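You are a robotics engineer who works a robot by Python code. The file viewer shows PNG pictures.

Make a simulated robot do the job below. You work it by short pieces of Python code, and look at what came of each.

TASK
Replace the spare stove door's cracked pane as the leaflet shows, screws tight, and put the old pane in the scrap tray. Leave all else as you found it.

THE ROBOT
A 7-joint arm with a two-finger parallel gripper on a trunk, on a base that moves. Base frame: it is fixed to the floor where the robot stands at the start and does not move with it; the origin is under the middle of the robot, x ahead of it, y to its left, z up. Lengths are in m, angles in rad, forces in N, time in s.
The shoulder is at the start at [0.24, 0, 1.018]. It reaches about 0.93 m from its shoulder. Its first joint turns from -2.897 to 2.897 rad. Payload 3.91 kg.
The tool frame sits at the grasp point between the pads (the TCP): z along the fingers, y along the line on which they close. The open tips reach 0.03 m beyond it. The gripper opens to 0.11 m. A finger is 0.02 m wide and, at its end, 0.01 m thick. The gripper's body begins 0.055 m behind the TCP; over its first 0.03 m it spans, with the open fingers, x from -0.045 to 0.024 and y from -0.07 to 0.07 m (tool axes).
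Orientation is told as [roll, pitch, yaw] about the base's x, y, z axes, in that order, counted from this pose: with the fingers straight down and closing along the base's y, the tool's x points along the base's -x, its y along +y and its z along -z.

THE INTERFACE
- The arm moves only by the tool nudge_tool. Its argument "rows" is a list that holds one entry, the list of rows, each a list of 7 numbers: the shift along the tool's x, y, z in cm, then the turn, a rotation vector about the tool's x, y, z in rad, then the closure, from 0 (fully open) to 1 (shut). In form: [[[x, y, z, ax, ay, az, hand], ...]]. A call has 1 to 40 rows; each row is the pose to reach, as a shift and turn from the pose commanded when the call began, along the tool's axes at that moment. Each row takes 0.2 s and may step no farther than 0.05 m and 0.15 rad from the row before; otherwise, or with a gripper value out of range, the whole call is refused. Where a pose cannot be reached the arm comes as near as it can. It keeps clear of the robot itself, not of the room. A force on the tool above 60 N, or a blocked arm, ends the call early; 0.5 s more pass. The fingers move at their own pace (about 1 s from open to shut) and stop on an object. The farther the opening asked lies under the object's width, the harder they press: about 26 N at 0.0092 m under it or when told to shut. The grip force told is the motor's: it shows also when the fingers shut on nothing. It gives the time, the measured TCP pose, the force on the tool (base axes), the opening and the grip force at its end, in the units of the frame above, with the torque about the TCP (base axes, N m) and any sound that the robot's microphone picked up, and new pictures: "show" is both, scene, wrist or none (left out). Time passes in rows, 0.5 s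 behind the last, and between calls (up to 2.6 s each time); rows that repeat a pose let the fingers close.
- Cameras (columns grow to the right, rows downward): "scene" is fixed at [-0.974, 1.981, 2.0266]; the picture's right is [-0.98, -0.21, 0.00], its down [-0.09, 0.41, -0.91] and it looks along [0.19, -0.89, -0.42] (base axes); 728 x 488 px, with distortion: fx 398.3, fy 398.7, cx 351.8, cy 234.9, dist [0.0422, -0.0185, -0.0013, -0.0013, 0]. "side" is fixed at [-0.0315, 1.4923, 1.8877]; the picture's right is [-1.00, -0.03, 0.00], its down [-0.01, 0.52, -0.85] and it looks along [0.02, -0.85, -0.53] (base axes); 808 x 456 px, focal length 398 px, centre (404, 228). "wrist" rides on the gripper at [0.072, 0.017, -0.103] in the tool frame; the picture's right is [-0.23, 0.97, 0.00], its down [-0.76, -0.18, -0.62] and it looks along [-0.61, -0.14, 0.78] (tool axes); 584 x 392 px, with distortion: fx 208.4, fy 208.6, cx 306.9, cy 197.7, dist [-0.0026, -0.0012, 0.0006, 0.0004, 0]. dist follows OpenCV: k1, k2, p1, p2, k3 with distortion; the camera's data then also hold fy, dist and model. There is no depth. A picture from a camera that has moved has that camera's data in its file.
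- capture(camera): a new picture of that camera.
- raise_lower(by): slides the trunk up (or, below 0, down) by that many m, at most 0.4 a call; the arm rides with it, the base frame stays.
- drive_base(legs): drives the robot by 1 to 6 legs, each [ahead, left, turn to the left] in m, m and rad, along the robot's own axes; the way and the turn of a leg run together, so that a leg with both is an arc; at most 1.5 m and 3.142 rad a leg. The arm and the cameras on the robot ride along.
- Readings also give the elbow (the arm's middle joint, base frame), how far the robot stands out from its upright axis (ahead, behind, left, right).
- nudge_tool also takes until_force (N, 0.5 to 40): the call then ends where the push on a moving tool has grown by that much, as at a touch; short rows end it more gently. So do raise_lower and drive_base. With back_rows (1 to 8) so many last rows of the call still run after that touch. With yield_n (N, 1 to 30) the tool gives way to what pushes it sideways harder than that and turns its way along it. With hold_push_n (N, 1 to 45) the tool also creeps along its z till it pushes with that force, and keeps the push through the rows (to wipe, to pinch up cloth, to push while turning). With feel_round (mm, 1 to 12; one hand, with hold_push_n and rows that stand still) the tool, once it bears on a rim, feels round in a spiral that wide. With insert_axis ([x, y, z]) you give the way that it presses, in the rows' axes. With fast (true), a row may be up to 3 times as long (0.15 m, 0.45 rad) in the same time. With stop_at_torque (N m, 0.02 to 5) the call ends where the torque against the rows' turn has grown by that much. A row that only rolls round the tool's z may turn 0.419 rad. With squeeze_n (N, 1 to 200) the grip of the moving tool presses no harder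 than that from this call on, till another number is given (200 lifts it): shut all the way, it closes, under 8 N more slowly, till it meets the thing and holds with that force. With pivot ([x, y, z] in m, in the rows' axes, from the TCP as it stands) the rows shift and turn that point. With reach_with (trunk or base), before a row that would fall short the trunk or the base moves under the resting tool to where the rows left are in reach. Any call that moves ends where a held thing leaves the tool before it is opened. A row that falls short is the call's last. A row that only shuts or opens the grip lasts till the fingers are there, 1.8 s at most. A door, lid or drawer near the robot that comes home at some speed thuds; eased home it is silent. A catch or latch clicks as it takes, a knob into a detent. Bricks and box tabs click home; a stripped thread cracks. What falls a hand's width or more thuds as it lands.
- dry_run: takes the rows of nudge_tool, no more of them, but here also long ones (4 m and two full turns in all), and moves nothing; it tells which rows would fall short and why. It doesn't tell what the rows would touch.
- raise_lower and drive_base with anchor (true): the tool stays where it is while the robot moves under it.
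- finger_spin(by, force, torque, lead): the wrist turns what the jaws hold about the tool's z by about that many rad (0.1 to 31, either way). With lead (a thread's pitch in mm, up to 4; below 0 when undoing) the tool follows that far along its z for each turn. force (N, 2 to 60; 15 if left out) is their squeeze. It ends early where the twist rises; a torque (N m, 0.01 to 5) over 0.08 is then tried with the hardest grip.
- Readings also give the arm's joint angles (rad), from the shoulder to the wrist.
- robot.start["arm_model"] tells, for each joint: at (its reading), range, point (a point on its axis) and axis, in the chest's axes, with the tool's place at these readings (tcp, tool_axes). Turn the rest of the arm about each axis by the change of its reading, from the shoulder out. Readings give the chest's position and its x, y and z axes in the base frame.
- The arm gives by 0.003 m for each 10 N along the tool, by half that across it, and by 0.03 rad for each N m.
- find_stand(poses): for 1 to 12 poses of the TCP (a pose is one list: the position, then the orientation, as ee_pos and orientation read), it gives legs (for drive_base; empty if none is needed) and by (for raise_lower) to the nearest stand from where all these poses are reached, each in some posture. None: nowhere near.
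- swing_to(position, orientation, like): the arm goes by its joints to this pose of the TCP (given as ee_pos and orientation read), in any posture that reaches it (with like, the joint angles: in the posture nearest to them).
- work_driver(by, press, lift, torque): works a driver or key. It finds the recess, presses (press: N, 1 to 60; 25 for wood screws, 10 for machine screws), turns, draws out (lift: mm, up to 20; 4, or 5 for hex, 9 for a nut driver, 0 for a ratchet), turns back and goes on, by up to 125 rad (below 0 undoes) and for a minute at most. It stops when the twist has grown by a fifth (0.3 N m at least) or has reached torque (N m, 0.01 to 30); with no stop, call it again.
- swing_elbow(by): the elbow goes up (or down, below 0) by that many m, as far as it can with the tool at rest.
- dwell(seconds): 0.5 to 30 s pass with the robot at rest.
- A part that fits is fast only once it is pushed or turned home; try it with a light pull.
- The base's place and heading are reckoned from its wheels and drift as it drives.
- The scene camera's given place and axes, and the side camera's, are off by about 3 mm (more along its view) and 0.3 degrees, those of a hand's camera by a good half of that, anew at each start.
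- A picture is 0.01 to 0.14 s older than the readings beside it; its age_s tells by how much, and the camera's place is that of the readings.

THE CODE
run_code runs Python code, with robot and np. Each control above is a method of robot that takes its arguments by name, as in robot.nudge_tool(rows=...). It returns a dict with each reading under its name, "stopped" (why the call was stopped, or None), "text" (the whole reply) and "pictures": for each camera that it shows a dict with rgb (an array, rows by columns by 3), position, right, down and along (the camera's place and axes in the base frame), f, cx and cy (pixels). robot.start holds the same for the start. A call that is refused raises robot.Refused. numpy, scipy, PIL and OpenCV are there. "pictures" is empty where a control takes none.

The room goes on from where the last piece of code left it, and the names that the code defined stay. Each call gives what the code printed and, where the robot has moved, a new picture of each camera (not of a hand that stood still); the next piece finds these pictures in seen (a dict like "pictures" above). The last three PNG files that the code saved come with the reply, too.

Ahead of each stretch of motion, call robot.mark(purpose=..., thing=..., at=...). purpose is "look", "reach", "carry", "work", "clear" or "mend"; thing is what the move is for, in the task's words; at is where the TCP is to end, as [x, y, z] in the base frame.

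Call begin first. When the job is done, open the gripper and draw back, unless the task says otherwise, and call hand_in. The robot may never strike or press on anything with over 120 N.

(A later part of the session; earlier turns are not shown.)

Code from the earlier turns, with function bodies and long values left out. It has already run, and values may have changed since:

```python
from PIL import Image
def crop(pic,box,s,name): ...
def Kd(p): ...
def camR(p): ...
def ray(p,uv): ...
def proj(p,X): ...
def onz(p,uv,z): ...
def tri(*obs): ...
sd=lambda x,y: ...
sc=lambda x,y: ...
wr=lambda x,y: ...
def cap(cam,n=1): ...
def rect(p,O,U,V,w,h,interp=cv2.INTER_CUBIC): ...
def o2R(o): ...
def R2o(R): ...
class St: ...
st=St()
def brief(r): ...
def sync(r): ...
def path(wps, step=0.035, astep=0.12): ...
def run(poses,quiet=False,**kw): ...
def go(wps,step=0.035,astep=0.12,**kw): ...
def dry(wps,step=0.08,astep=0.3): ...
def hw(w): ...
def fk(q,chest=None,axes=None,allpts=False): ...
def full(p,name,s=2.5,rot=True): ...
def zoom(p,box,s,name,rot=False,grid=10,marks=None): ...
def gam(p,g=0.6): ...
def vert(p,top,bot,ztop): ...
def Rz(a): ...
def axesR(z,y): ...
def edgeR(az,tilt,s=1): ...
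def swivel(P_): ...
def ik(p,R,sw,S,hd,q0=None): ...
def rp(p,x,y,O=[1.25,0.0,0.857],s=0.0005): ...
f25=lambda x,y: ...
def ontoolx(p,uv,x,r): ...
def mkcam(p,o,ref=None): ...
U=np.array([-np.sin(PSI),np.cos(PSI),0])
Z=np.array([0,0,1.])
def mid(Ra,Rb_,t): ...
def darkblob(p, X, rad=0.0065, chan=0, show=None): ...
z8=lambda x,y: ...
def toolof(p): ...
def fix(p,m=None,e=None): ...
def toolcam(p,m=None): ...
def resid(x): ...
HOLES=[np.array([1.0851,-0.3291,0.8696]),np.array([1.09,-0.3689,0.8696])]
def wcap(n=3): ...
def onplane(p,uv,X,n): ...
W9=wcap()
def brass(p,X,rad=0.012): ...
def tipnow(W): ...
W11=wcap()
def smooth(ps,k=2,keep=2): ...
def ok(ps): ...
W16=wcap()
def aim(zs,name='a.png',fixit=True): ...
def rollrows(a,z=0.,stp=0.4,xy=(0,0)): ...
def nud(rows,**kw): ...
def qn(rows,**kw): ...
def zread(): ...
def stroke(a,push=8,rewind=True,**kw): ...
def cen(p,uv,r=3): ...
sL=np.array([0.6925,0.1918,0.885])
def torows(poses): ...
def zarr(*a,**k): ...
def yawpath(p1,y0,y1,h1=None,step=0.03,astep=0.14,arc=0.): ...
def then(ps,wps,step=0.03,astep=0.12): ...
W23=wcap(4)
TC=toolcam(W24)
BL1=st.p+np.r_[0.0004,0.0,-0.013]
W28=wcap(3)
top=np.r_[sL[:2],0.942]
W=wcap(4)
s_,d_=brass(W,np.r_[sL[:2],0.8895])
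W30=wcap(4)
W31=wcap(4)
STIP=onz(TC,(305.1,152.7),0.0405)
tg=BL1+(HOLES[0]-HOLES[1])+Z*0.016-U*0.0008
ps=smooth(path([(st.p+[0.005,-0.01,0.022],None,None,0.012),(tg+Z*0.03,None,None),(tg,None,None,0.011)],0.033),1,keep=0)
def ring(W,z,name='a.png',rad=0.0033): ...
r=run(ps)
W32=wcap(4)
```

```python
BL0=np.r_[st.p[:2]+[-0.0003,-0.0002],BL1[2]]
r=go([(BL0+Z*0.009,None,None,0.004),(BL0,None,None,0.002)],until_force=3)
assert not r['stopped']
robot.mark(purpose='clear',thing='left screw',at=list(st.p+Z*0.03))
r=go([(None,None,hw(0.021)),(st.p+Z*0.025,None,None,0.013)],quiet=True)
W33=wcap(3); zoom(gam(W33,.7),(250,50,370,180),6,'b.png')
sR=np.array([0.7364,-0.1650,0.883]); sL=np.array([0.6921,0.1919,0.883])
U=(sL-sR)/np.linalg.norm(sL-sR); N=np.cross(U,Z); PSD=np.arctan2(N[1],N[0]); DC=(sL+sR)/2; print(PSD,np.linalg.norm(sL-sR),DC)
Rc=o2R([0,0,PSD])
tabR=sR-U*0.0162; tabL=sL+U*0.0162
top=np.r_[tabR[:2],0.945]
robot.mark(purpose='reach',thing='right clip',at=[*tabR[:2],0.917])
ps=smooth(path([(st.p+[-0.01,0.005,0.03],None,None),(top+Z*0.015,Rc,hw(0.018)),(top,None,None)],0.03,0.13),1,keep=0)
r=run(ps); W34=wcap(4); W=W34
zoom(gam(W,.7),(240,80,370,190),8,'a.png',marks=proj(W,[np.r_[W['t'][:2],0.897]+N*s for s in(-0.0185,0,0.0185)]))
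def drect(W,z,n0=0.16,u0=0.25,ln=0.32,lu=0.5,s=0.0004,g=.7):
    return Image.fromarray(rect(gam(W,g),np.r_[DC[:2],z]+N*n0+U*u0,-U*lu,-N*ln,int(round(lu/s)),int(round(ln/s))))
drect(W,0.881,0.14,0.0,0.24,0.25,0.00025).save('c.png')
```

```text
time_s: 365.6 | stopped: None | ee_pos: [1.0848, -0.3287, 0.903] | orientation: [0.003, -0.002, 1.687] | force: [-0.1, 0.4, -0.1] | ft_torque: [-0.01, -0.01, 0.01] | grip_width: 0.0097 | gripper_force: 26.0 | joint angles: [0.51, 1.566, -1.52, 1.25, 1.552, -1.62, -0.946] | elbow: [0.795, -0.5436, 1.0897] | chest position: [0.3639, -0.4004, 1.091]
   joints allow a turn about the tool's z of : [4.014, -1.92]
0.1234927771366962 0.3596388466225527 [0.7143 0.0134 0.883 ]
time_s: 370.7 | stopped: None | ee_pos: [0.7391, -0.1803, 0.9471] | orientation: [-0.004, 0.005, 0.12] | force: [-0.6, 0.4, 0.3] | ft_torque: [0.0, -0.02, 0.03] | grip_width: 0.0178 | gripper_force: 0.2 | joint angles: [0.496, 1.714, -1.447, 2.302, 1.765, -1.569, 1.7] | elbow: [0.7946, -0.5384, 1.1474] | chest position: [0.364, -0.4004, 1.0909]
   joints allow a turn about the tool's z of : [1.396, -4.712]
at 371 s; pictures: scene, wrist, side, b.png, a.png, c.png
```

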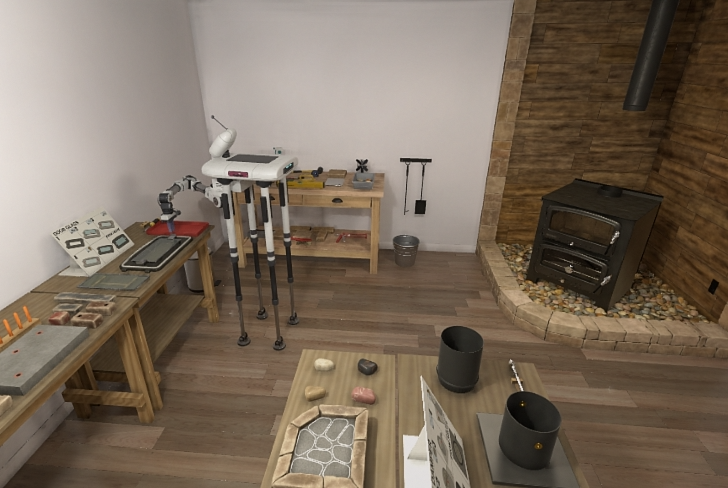

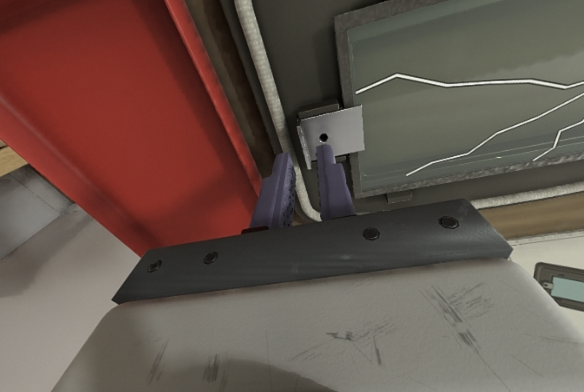

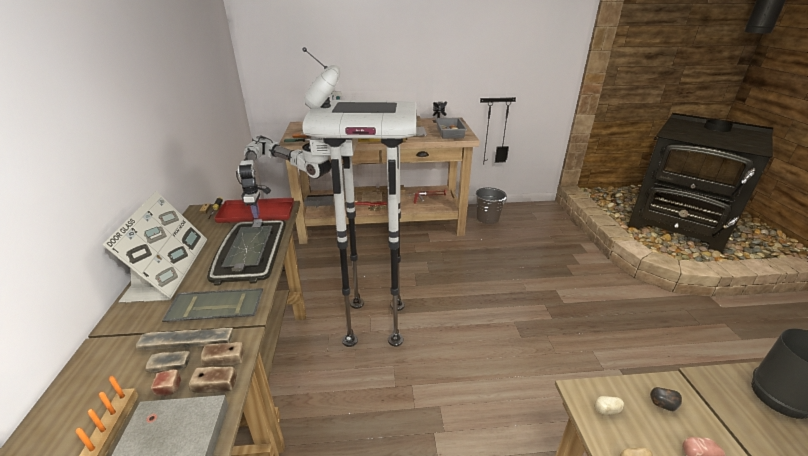

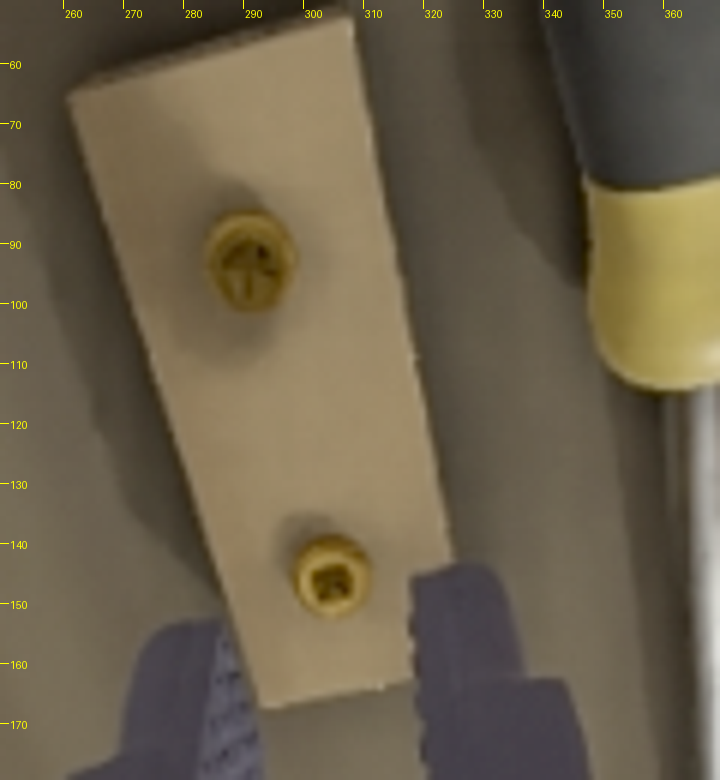

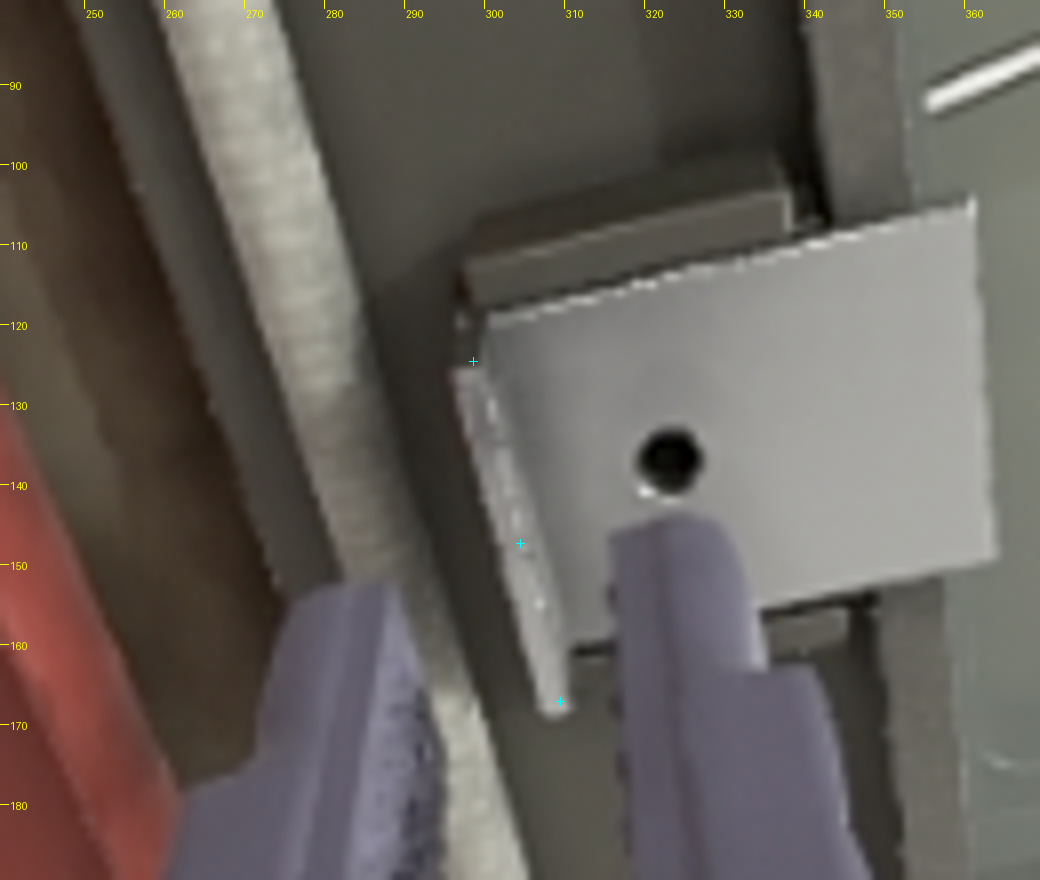

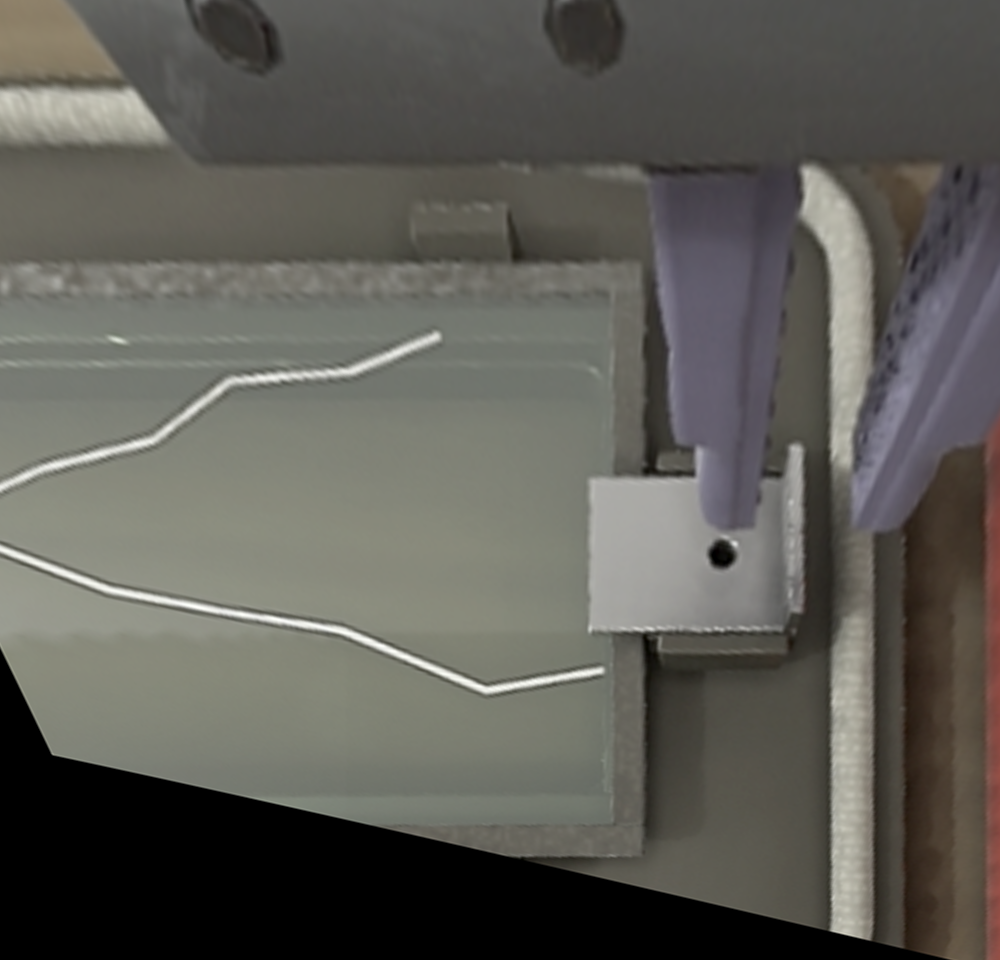

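```python
CR=np.r_[st.p[:2]+[0.0008,-0.0003],0.9155]
r=go([(CR,None,None,0.011)],until_force=3)
assert not r['stopped']
r=go([(None,None,1.0)])
W35=wcap(4); print(W35['t'])
PR=np.array([1.03,-0.19,CR[2]-0.031])
robot.mark(purpose='carry',thing='right clip',at=list(PR))
r=go([(st.p+Z*0.005,None,None,0.003),(st.p+Z*0.025,None,None,0.008)],until_force=6)
W36=wcap(4)
Image.fromarray(np.hstack([zarr(gam(W,.6),(270,100,390,200),6) for W in (W35,W36)])).save('a.png')
```

```text
time_s: 372.2 | stopped: None | ee_pos: [0.7374, -0.181, 0.9168] | orientation: [-0.004, 0.005, 0.12] | force: [-0.5, 0.7, -0.4] | ft_torque: [0.04, 0.05, 0.02] | grip_width: 0.0178 | gripper_force: 0.1 | joint angles: [0.492, 1.688, -1.529, 2.316, 1.691, -1.525, 1.705] | elbow: [0.7971, -0.5355, 1.1354] | chest position: [0.3641, -0.4004, 1.0915]
   joints allow a turn about the tool's z of : [1.396, -4.712]
time_s: 373.0 | stopped: None | ee_pos: [0.7374, -0.181, 0.9169] | orientation: [-0.004, 0.005, 0.12] | force: [-0.3, 0.7, 0.4] | ft_torque: [0.06, -0.01, 0.03] | grip_width: 0.0022 | gripper_force: 26.2 | joint angles: [0.492, 1.688, -1.529, 2.316, 1.689, -1.525, 1.705] | elbow: [0.7971, -0.5355, 1.1354] | chest position: [0.3634, -0.3999, 1.0918]
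   mean force : [-0.11, 0.1, -0.17]
   joints allow a turn about the tool's z of : [1.396, -4.712]
[ 0.7383 -0.1812  0.9162]
time_s: 374.7 | stopped: None | ee_pos: [0.7376, -0.1805, 0.9425] | orientation: [-0.004, 0.005, 0.12] | force: [-0.9, 0.5, -0.6] | ft_torque: [-0.03, 0.01, -0.01] | grip_width: 0.0022 | gripper_force: 25.7 | joint angles: [0.499, 1.712, -1.459, 2.307, 1.754, -1.56, 1.696] | elbow: [0.7923, -0.5356, 1.1462] | chest position: [0.3634, -0.3999, 1.0918]
   joints allow a turn about the tool's z of : [1.396, -4.712]
at 375 s; pictures: scene, wrist, side, a.png
```

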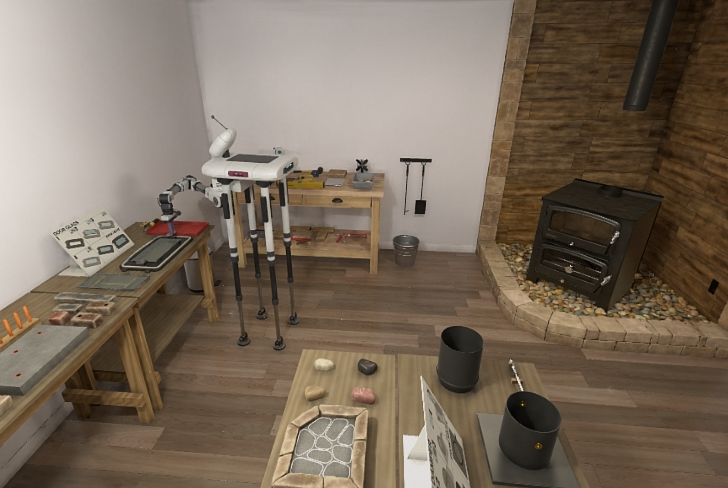

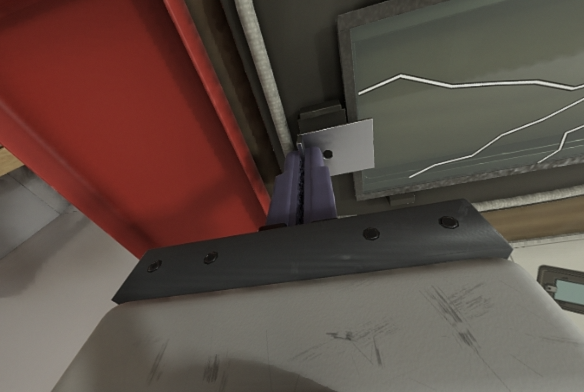

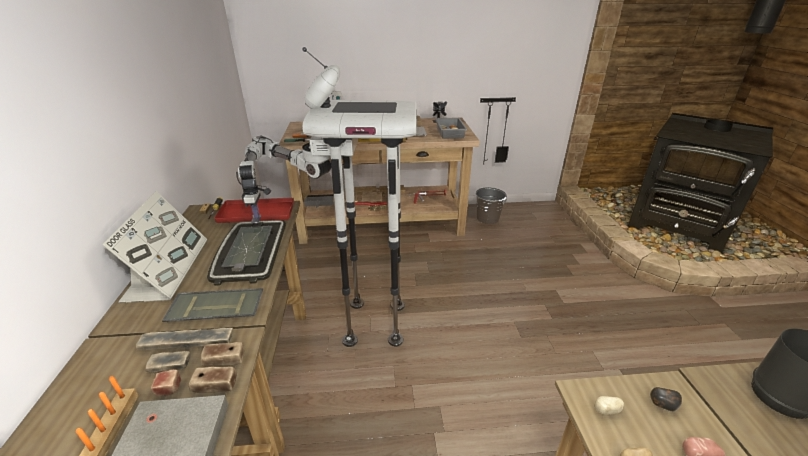

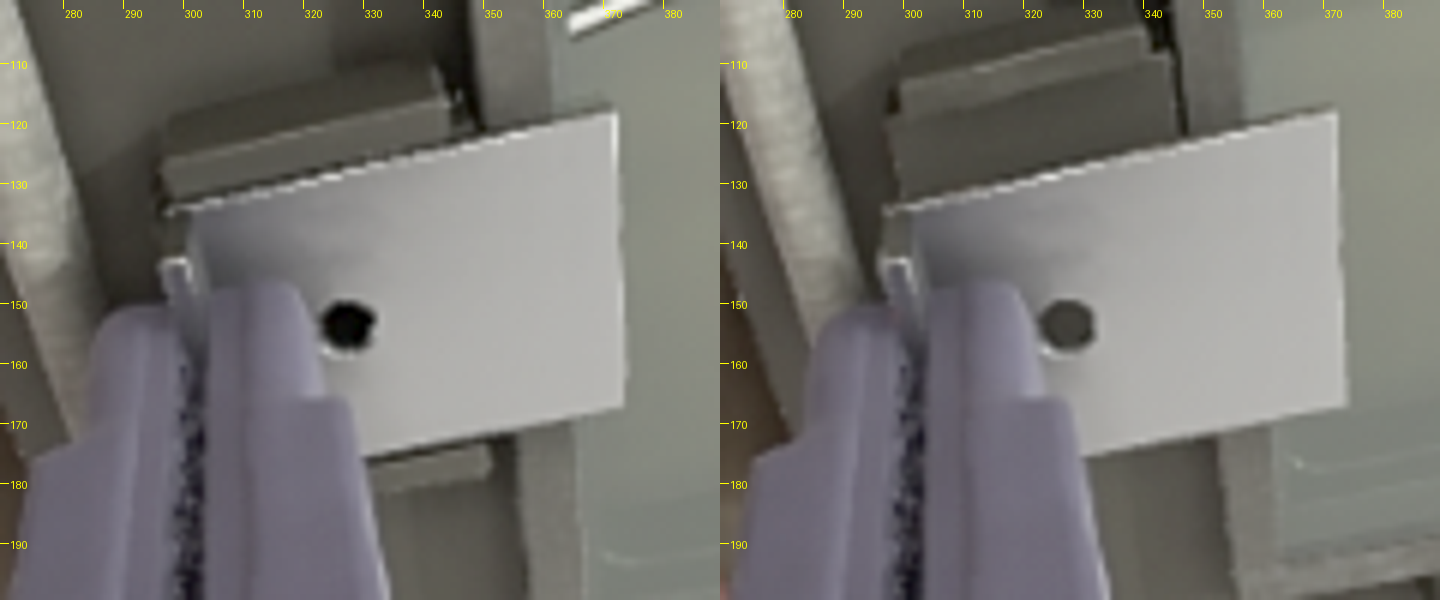

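```python
ps=smooth(path([(PR+Z*0.045,None,None),(PR+Z*0.012,None,None,0.017)],0.033),1,keep=0)
r=run(ps,quiet=True)
r=go([(PR-Z*0.001,None,None,0.003)],until_force=2.5)
robot.mark(purpose='clear',thing='right clip',at=list(st.p+Z*0.03))
r=go([(None,None,hw(0.018)),(st.p+Z*0.03,None,None,0.015)],quiet=True)
W37=wcap(3); zoom(gam(W37,.7),(250,80,390,190),6,'b.png')
top=np.r_[tabL[:2],0.945]
robot.mark(purpose='reach',thing='left clip',at=[*tabL[:2],0.917])
ps=smooth(path([(st.p+[-0.03,0.01,0.03],None,None),([0.83,-0.02,0.96],None,None),(top+Z*0.015,Rc,None),(top,None,None)],0.035,0.13),2,keep=0)
r=run(ps); W38=wcap(4); W=W38
zoom(gam(W,.7),(230,80,360,190),8,'a.png',marks=proj(W,[np.r_[W['t'][:2],0.897]+N*s for s in(-0.0185,0,0.0185)]))
drect(W,0.875,0.14,0.5,0.28,0.55,0.0004).save('c.png')
```

```text
time_s: 378.9 | stopped: stopped in row 5: the force on the tool changed by as much as was asked; the commanded pose now lies on the row's line, as far along as the tool got | ee_pos: [1.0295, -0.1904, 0.8871] | orientation: [-0.004, 0.005, 0.122] | force: [1.2, 0.5, 0.0] | ft_torque: [0.02, 0.0, -0.01] | grip_width: 0.0022 | gripper_force: 26.4 | joint angles: [0.326, 1.602, -1.6, 1.36, 1.609, -1.555, 0.913] | elbow: [0.815, -0.4819, 1.0995] | chest position: [0.3629, -0.4002, 1.0889]
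   joints allow a turn about the tool's z of : [2.094, -3.84]
   stopped in row 5 : the force on the tool changed by as much as was asked; the commanded pose now lies on the row's line, as far along as the tool got
time_s: 384.5 | stopped: None | ee_pos: [0.6892, 0.2066, 0.9448] | orientation: [0.002, 0.001, 0.119] | force: [-0.4, -1.1, -0.5] | ft_torque: [-0.01, 0.02, 0.02] | grip_width: 0.0179 | gripper_force: 0.1 | joint angles: [-0.66, 1.7, -1.597, 1.101, 1.698, -1.606, 1.642] | elbow: [0.7236, -0.151, 1.1338] | chest position: [0.364, -0.4006, 1.0878]
   joints allow a turn about the tool's z of : [1.396, -4.538]
at 384 s; pictures: scene, wrist, side, b.png, a.png, c.png
```

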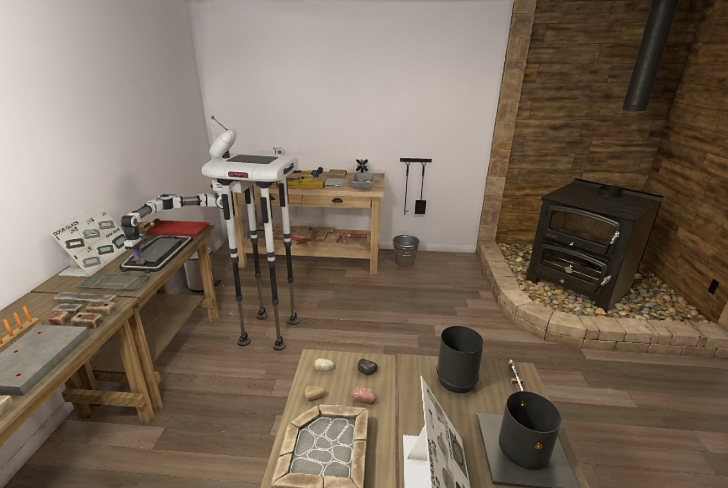

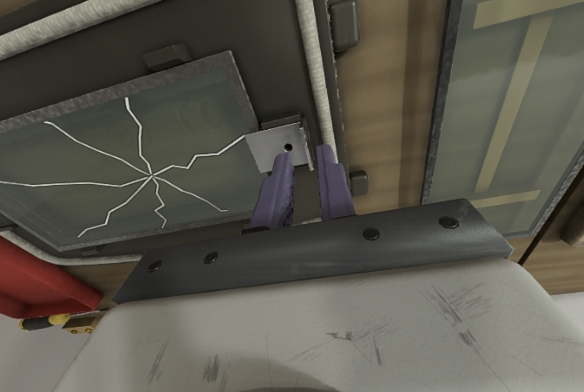

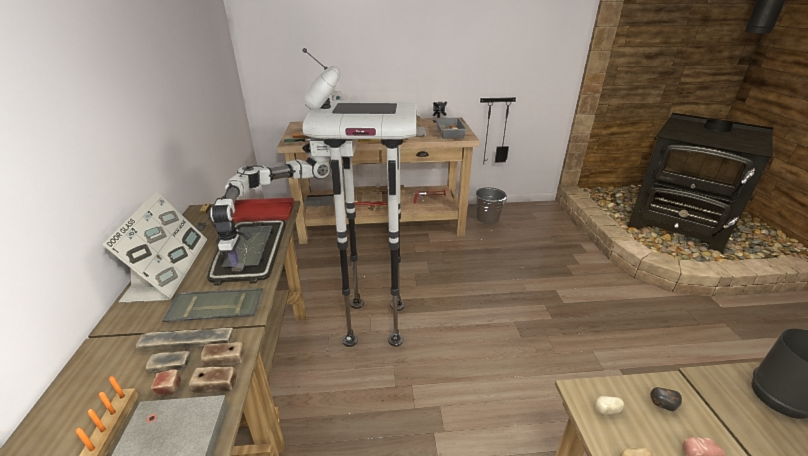

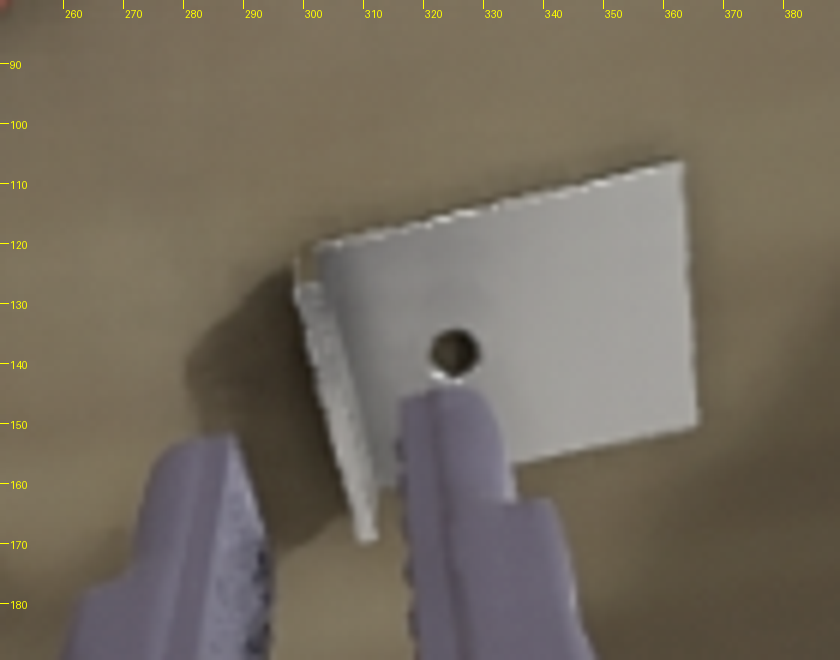

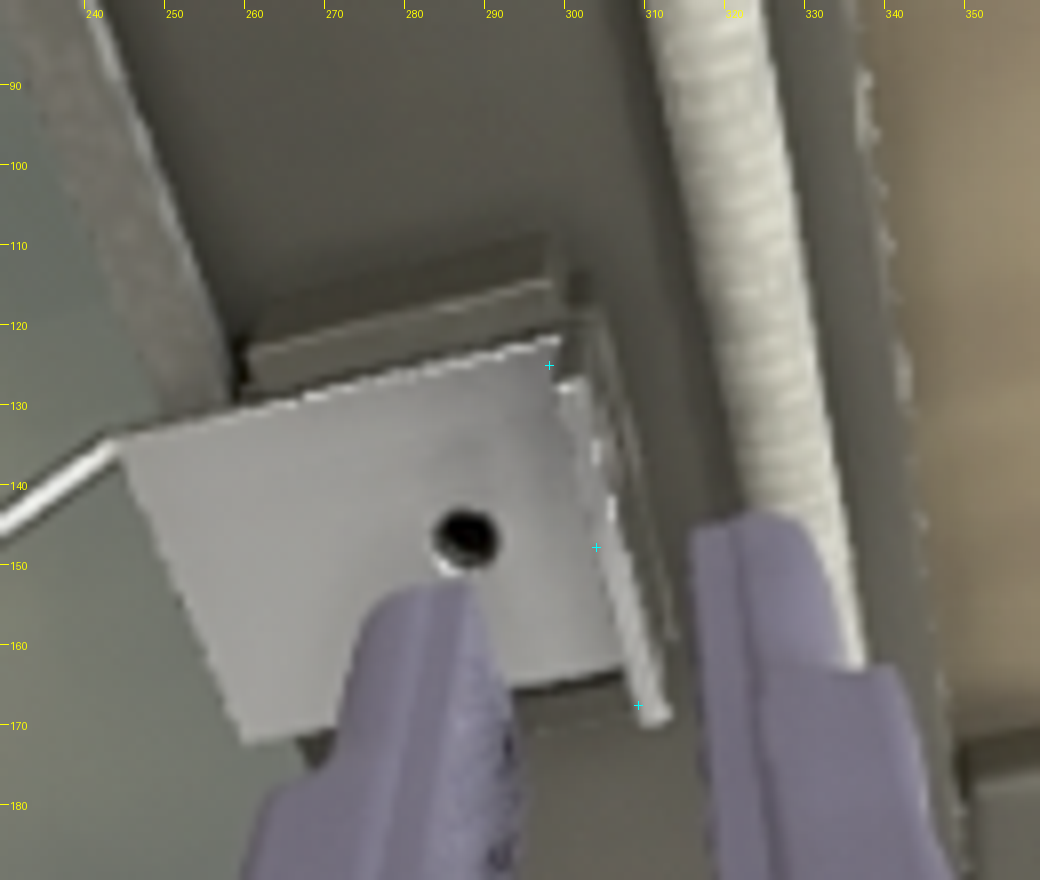

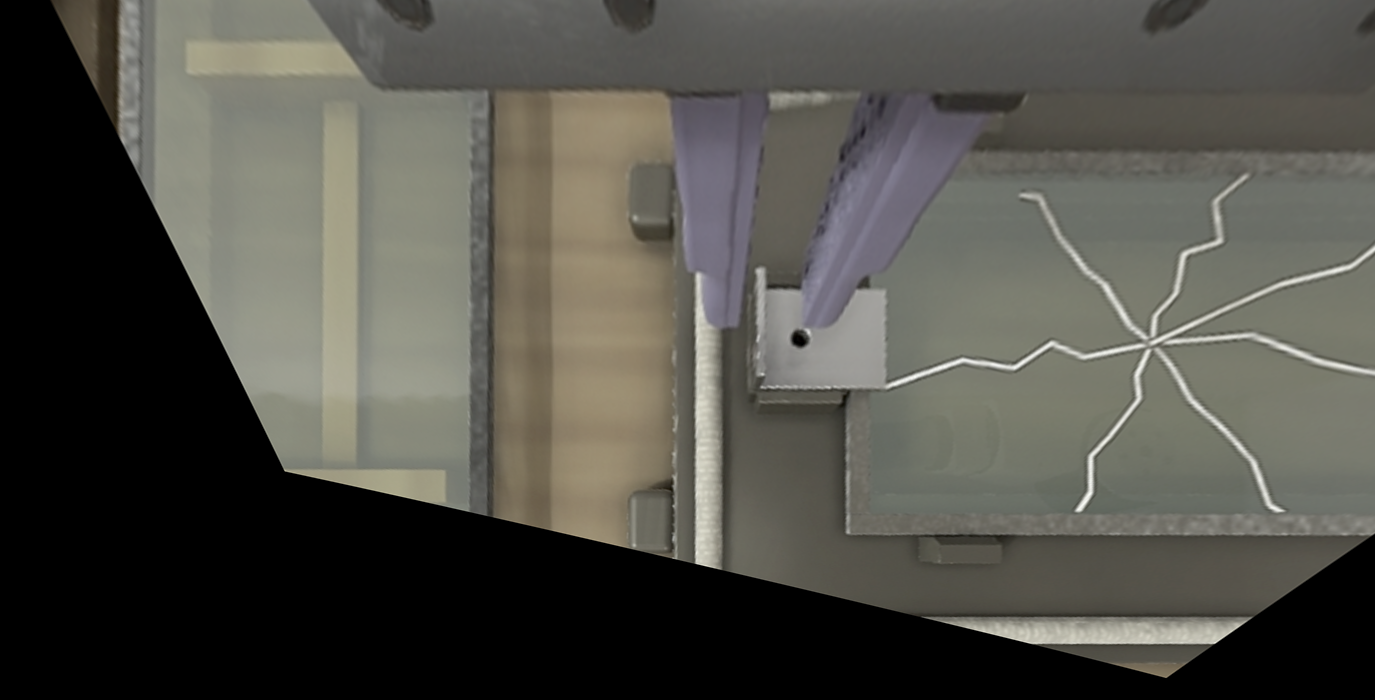

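```python
print('hole',onz(W38,(287.7,146.9),0.883),W38['t'])
CL=np.r_[(st.p+U*0.0013+N*0.0012)[:2],0.9158]
r=go([(CL,None,None,0.011)],until_force=3)
assert not r['stopped']
r=go([(None,None,1.0)])
W39=wcap(4); print(W39['t'])
PL=np.array([0.965,-0.142,CL[2]-0.030])
robot.mark(purpose='carry',thing='left clip',at=list(PL))
r=go([(st.p+Z*0.005,None,None,0.003),(st.p+Z*0.028,None,None,0.008)],until_force=6)
W40=wcap(4)
assert not r['stopped'] and r['grip_width']>0.0015
ps=smooth(path([([0.88,-0.11,0.945],None,None),(PL+Z*0.045,None,None),(PL+Z*0.012,None,None,0.017)],0.033),1,keep=0)
r=run(ps,quiet=True)
r=go([(PL-Z*0.001,None,None,0.003)],until_force=2.5)
robot.mark(purpose='clear',thing='left clip',at=list(st.p+Z*0.03))
r=go([(None,None,hw(0.018)),(st.p+Z*0.03,None,None,0.015)],quiet=True)
W41=wcap(3); zoom(gam(W41,.7),(200,80,390,220),6,'b.png')
```

```text
hole [0.6929 0.1936 0.883 ] [0.6888 0.2084 0.9455]
time_s: 386.1 | stopped: None | ee_pos: [0.6907, 0.2089, 0.9161] | orientation: [0.004, 0.001, 0.121] | force: [0.1, 1.0, -0.3] | ft_torque: [-0.02, -0.02, 0.01] | grip_width: 0.0179 | gripper_force: 0.1 | joint angles: [-0.66, 1.655, -1.609, 1.103, 1.663, -1.573, 1.642] | elbow: [0.7259, -0.1505, 1.1147] | chest position: [0.364, -0.4005, 1.0878]
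   joints allow a turn about the tool's z of : [1.396, -4.538]
time_s: 386.9 | stopped: None | ee_pos: [0.6909, 0.2087, 0.916] | orientation: [0.004, 0.001, 0.121] | force: [0.4, 0.7, 0.4] | ft_torque: [0.0, 0.05, -0.03] | grip_width: 0.0021 | gripper_force: 26.6 | joint angles: [-0.658, 1.655, -1.609, 1.105, 1.663, -1.573, 1.642] | elbow: [0.7259, -0.1505, 1.1147] | chest position: [0.364, -0.4006, 1.0878]
   mean force : [-0.03, -0.21, 0.17]
   joints allow a turn about the tool's z of : [1.396, -4.538]
[0.6907 0.2088 0.9166]
time_s: 388.6 | stopped: None | ee_pos: [0.6907, 0.2096, 0.9432] | orientation: [0.003, 0.002, 0.121] | force: [0.5, 0.7, -0.1] | ft_torque: [0.03, -0.01, 0.01] | grip_width: 0.0021 | gripper_force: 26.3 | joint angles: [-0.663, 1.686, -1.578, 1.093, 1.676, -1.616, 1.637] | elbow: [0.7232, -0.1525, 1.1297] | chest position: [0.364, -0.4006, 1.0878]
   joints allow a turn about the tool's z of : [1.396, -4.538]
time_s: 394.2 | stopped: stopped in row 5: the force on the tool changed by as much as was asked; the commanded pose now lies on the row's line, as far along as the tool got | ee_pos: [0.9643, -0.1431, 0.887] | orientation: [0.001, 0.0, 0.121] | force: [0.6, 0.0, 0.4] | ft_torque: [-0.02, 0.02, -0.01] | grip_width: 0.0021 | gripper_force: 26.2 | joint angles: [0.305, 1.606, -1.602, 1.555, 1.606, -1.538, 1.129] | elbow: [0.8175, -0.4726, 1.1023] | chest position: [0.3645, -0.3998, 1.0906]
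   joints allow a turn about the tool's z of : [1.92, -4.014]
   stopped in row 5 : the force on the tool changed by as much as was asked; the commanded pose now lies on the row's line, as far along as the tool got
at 395 s; pictures: scene, wrist, side, b.png
```

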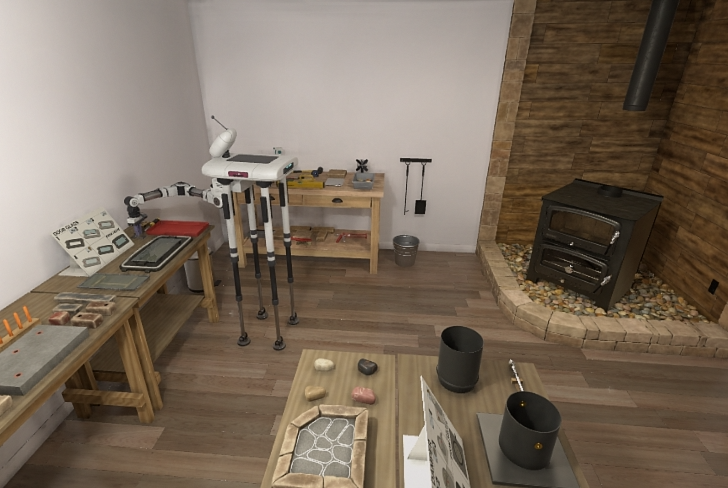

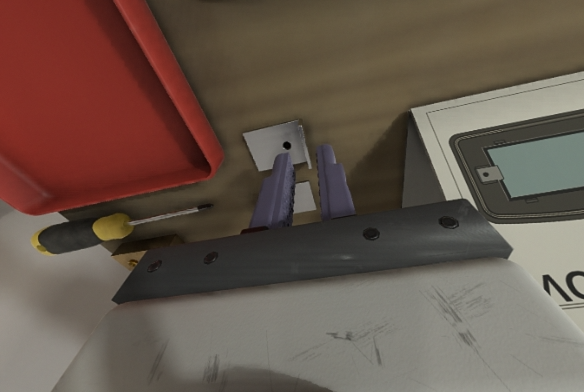

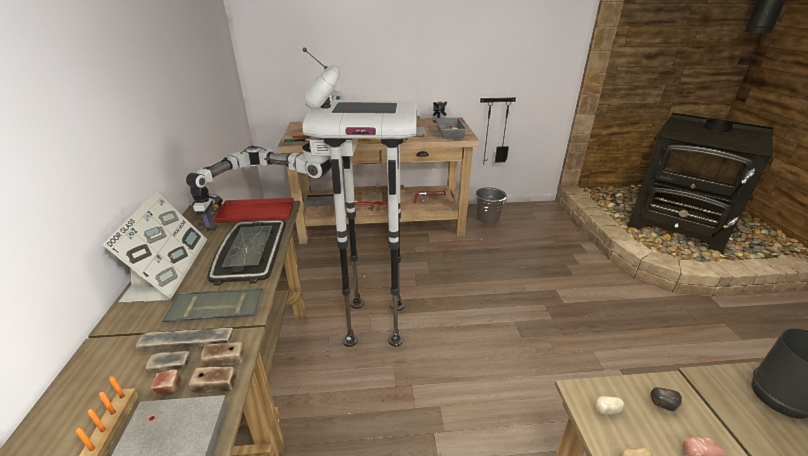

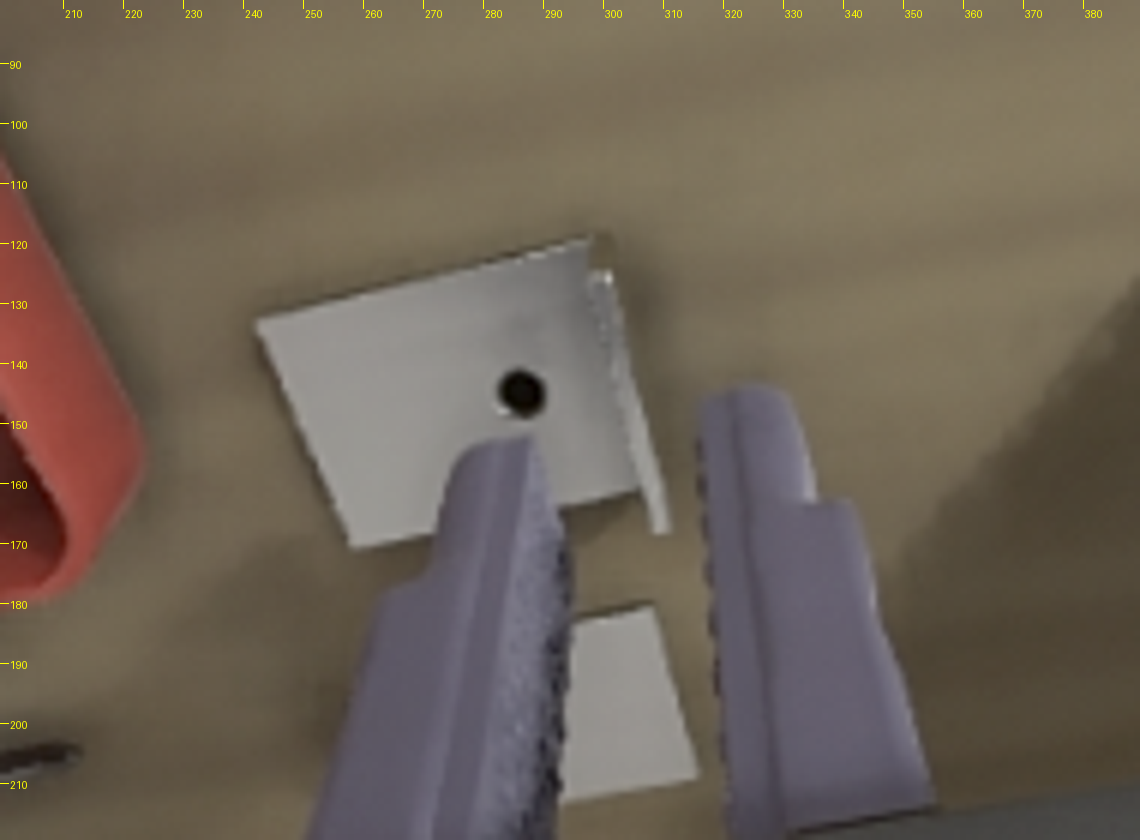

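```python
def D(n,u,z): return np.r_[(DC+N*n+U*u)[:2],z]
def toD(X): X=np.array(X); return np.array([(X-DC)@N,(X-DC)@U,X[2]])
za1=zoom(gam(W39,.55),(100,0,260,110),8,'a.png')
za2=zoom(gam(W23,.55),(310,40,490,215),7,'b.png')
za3=zoom(gam(W16,.55),(170,85,260,140),14,'c.png')
```

```text
at 395 s; pictures: a.png, b.png, c.png
```

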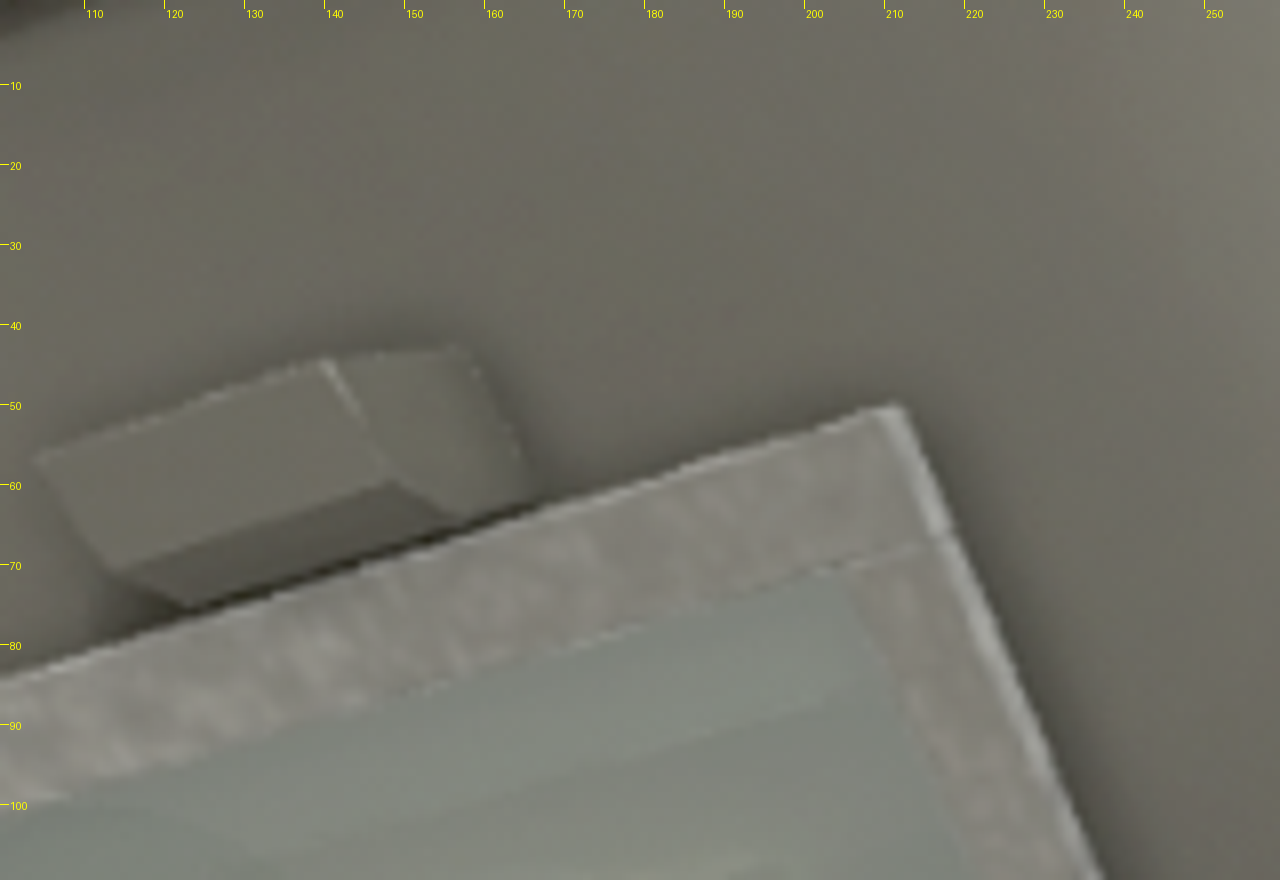

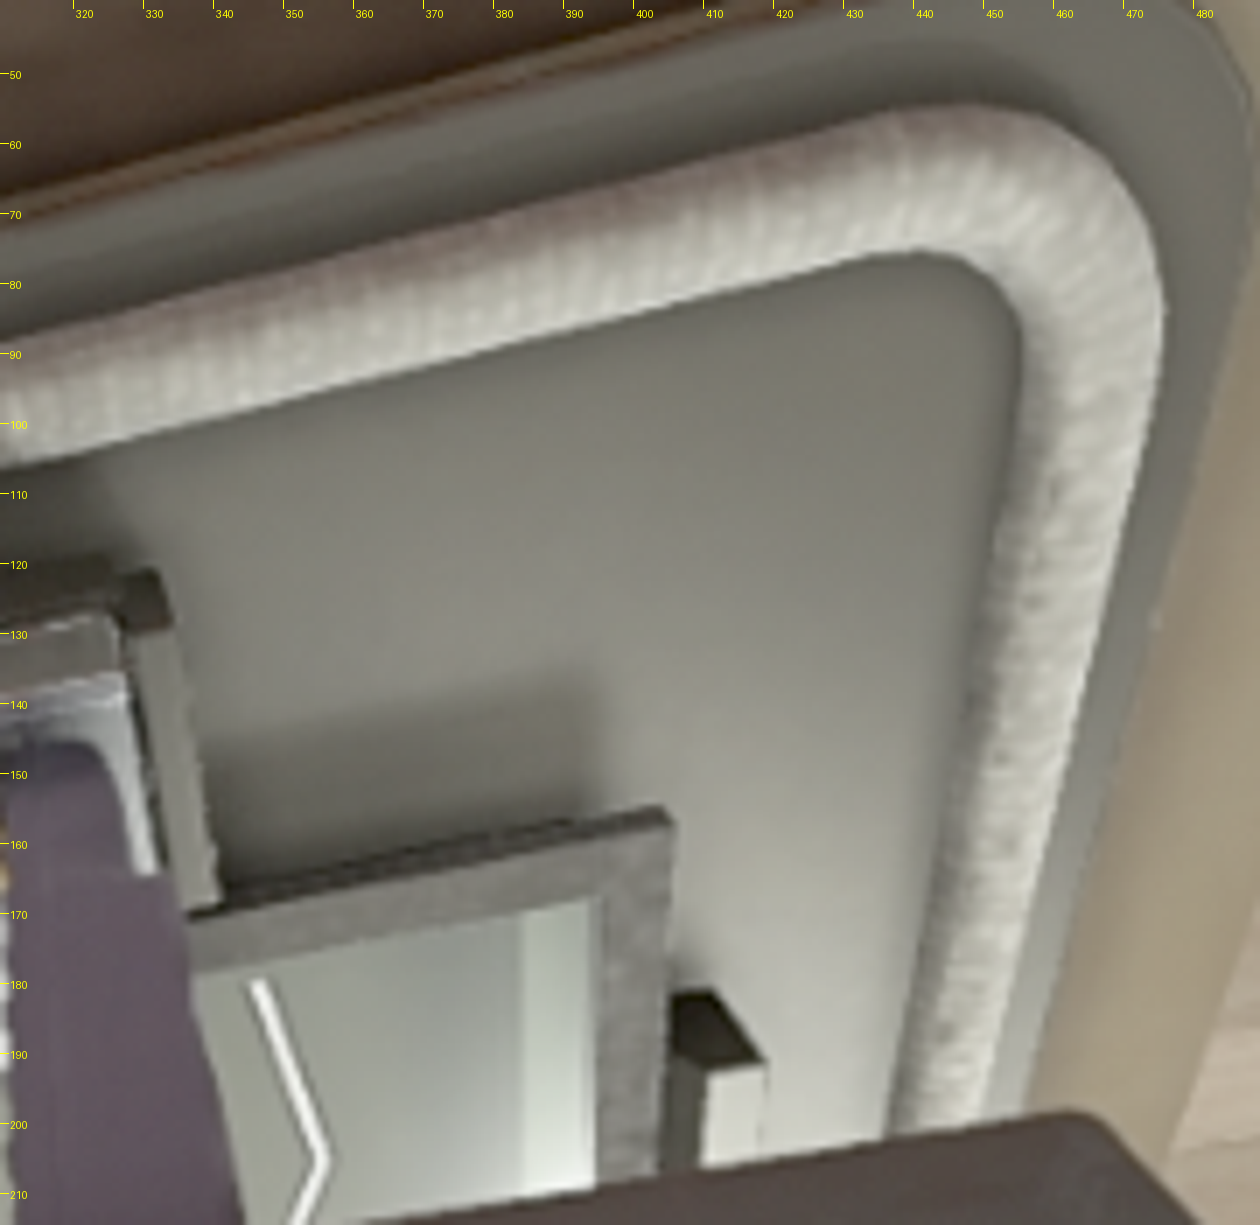

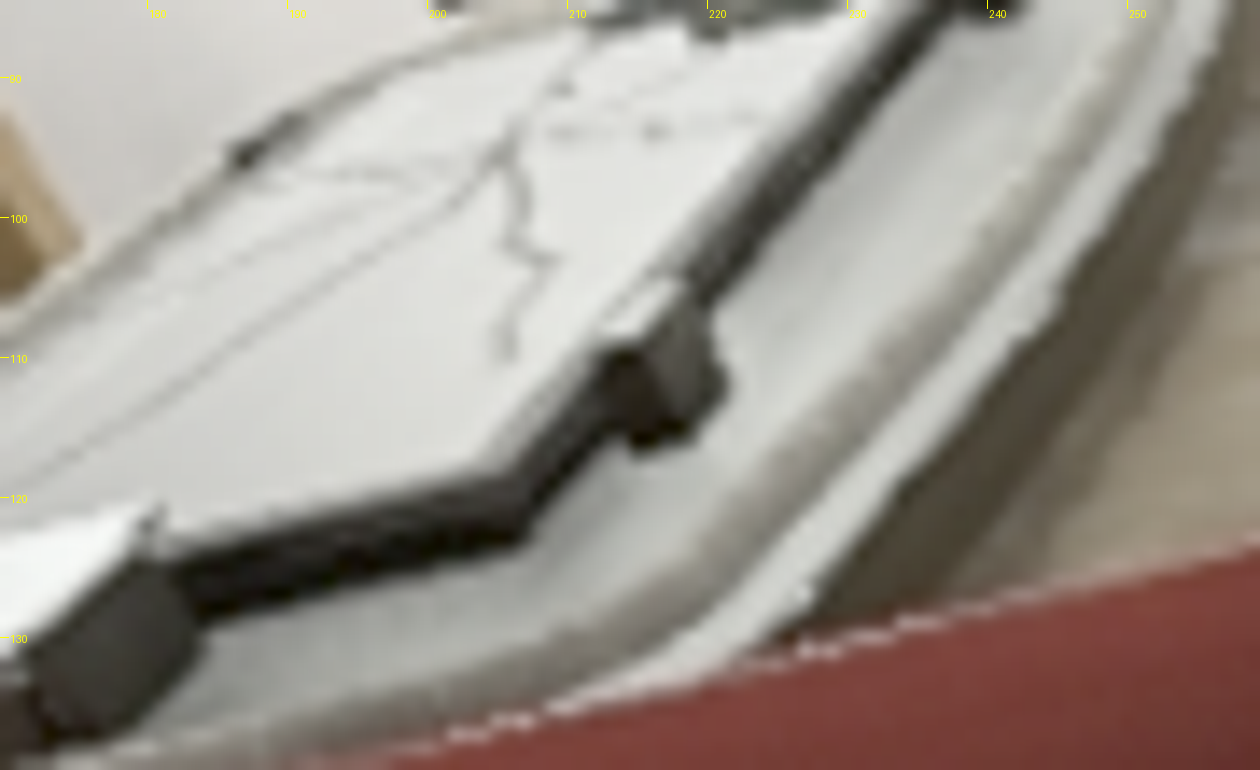

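```python
print('pane NR corner',toD(onz(W23,za2(675,825),0.881)),[toD(x) for x in vert(W23,za2(675,825),za2(662,806),0.881)])
print('pane NL corner',[toD(x) for x in vert(W39,za1(877,407),za1(903,404),0.881)])
for zt in(0.881,0.884):
    print('lug NR',[toD(x) for x in vert(W23,za2(767,1062),za2(712,988),zt)],toD(onz(W23,za2(706,1071),zt)))
    print('lug NL',[toD(x) for x in vert(W39,za1(325,360),za1(465,345),zt)],toD(onz(W39,za1(392,478),zt)),toD(onz(W39,za1(32,457),zt)))
Xr=lambda u:D(0,u,0)
for nm,uv,u in [('corner top',za3(510,467),-0.161),('corner mid',za3(522,505),-0.161),('corner bottom',za3(531,540),-0.161),('lug top o',za3(640,347),-0.127),('lug bot o',za3(688,442),-0.127),('lug bot i',za3(635,455),-0.127),('lug top i',za3(598,352),-0.127)]:
    print(nm,toD(onplane(W16,uv,Xr(u),U)))
zb1=zoom(gam(W11,.55),(330,30,410,80),14,'a.png')
zb2=zoom(gam(W11,.55),(490,95,584,165),13,'b.png')
zb3=zoom(gam(W9,.55),(130,60,240,125),12,'c.png')
```

```text
pane NR corner [-0.0734 -0.1607  0.881 ] [array([-0.0734, -0.1607,  0.881 ]), array([-0.0735, -0.1608,  0.8768])]
pane NL corner [array([-0.0735,  0.1607,  0.881 ]), array([-0.0733,  0.1607,  0.876 ])]
lug NR [array([-0.086 , -0.1252,  0.881 ]), array([-0.0858, -0.125 ,  0.8648])] [-0.0789 -0.1255  0.881 ]
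lug NL [array([-0.0845,  0.1254,  0.881 ]), array([-0.0847,  0.1255,  0.8636])] [-0.0776  0.1253  0.881 ] [-0.0845  0.1015  0.881 ]
lug NR [array([-0.0845, -0.1278,  0.884 ]), array([-0.0843, -0.1277,  0.8681])] [-0.0776 -0.1281  0.884 ]
lug NL [array([-0.0842,  0.1273,  0.884 ]), array([-0.0844,  0.1273,  0.867 ])] [-0.0774  0.1272  0.884 ] [-0.0842  0.1039  0.884 ]
corner top [ 0.0767 -0.161   0.8783]
corner mid [ 0.0755 -0.161   0.8732]
corner bottom [ 0.0741 -0.161   0.8685]
lug top o [ 0.0858 -0.127   0.8803]
lug bot o [ 0.0857 -0.127   0.8664]
lug bot i [ 0.0773 -0.127   0.8665]
lug top i [ 0.0797 -0.127   0.8811]
at 395 s; pictures: a.png, b.png, c.png
```

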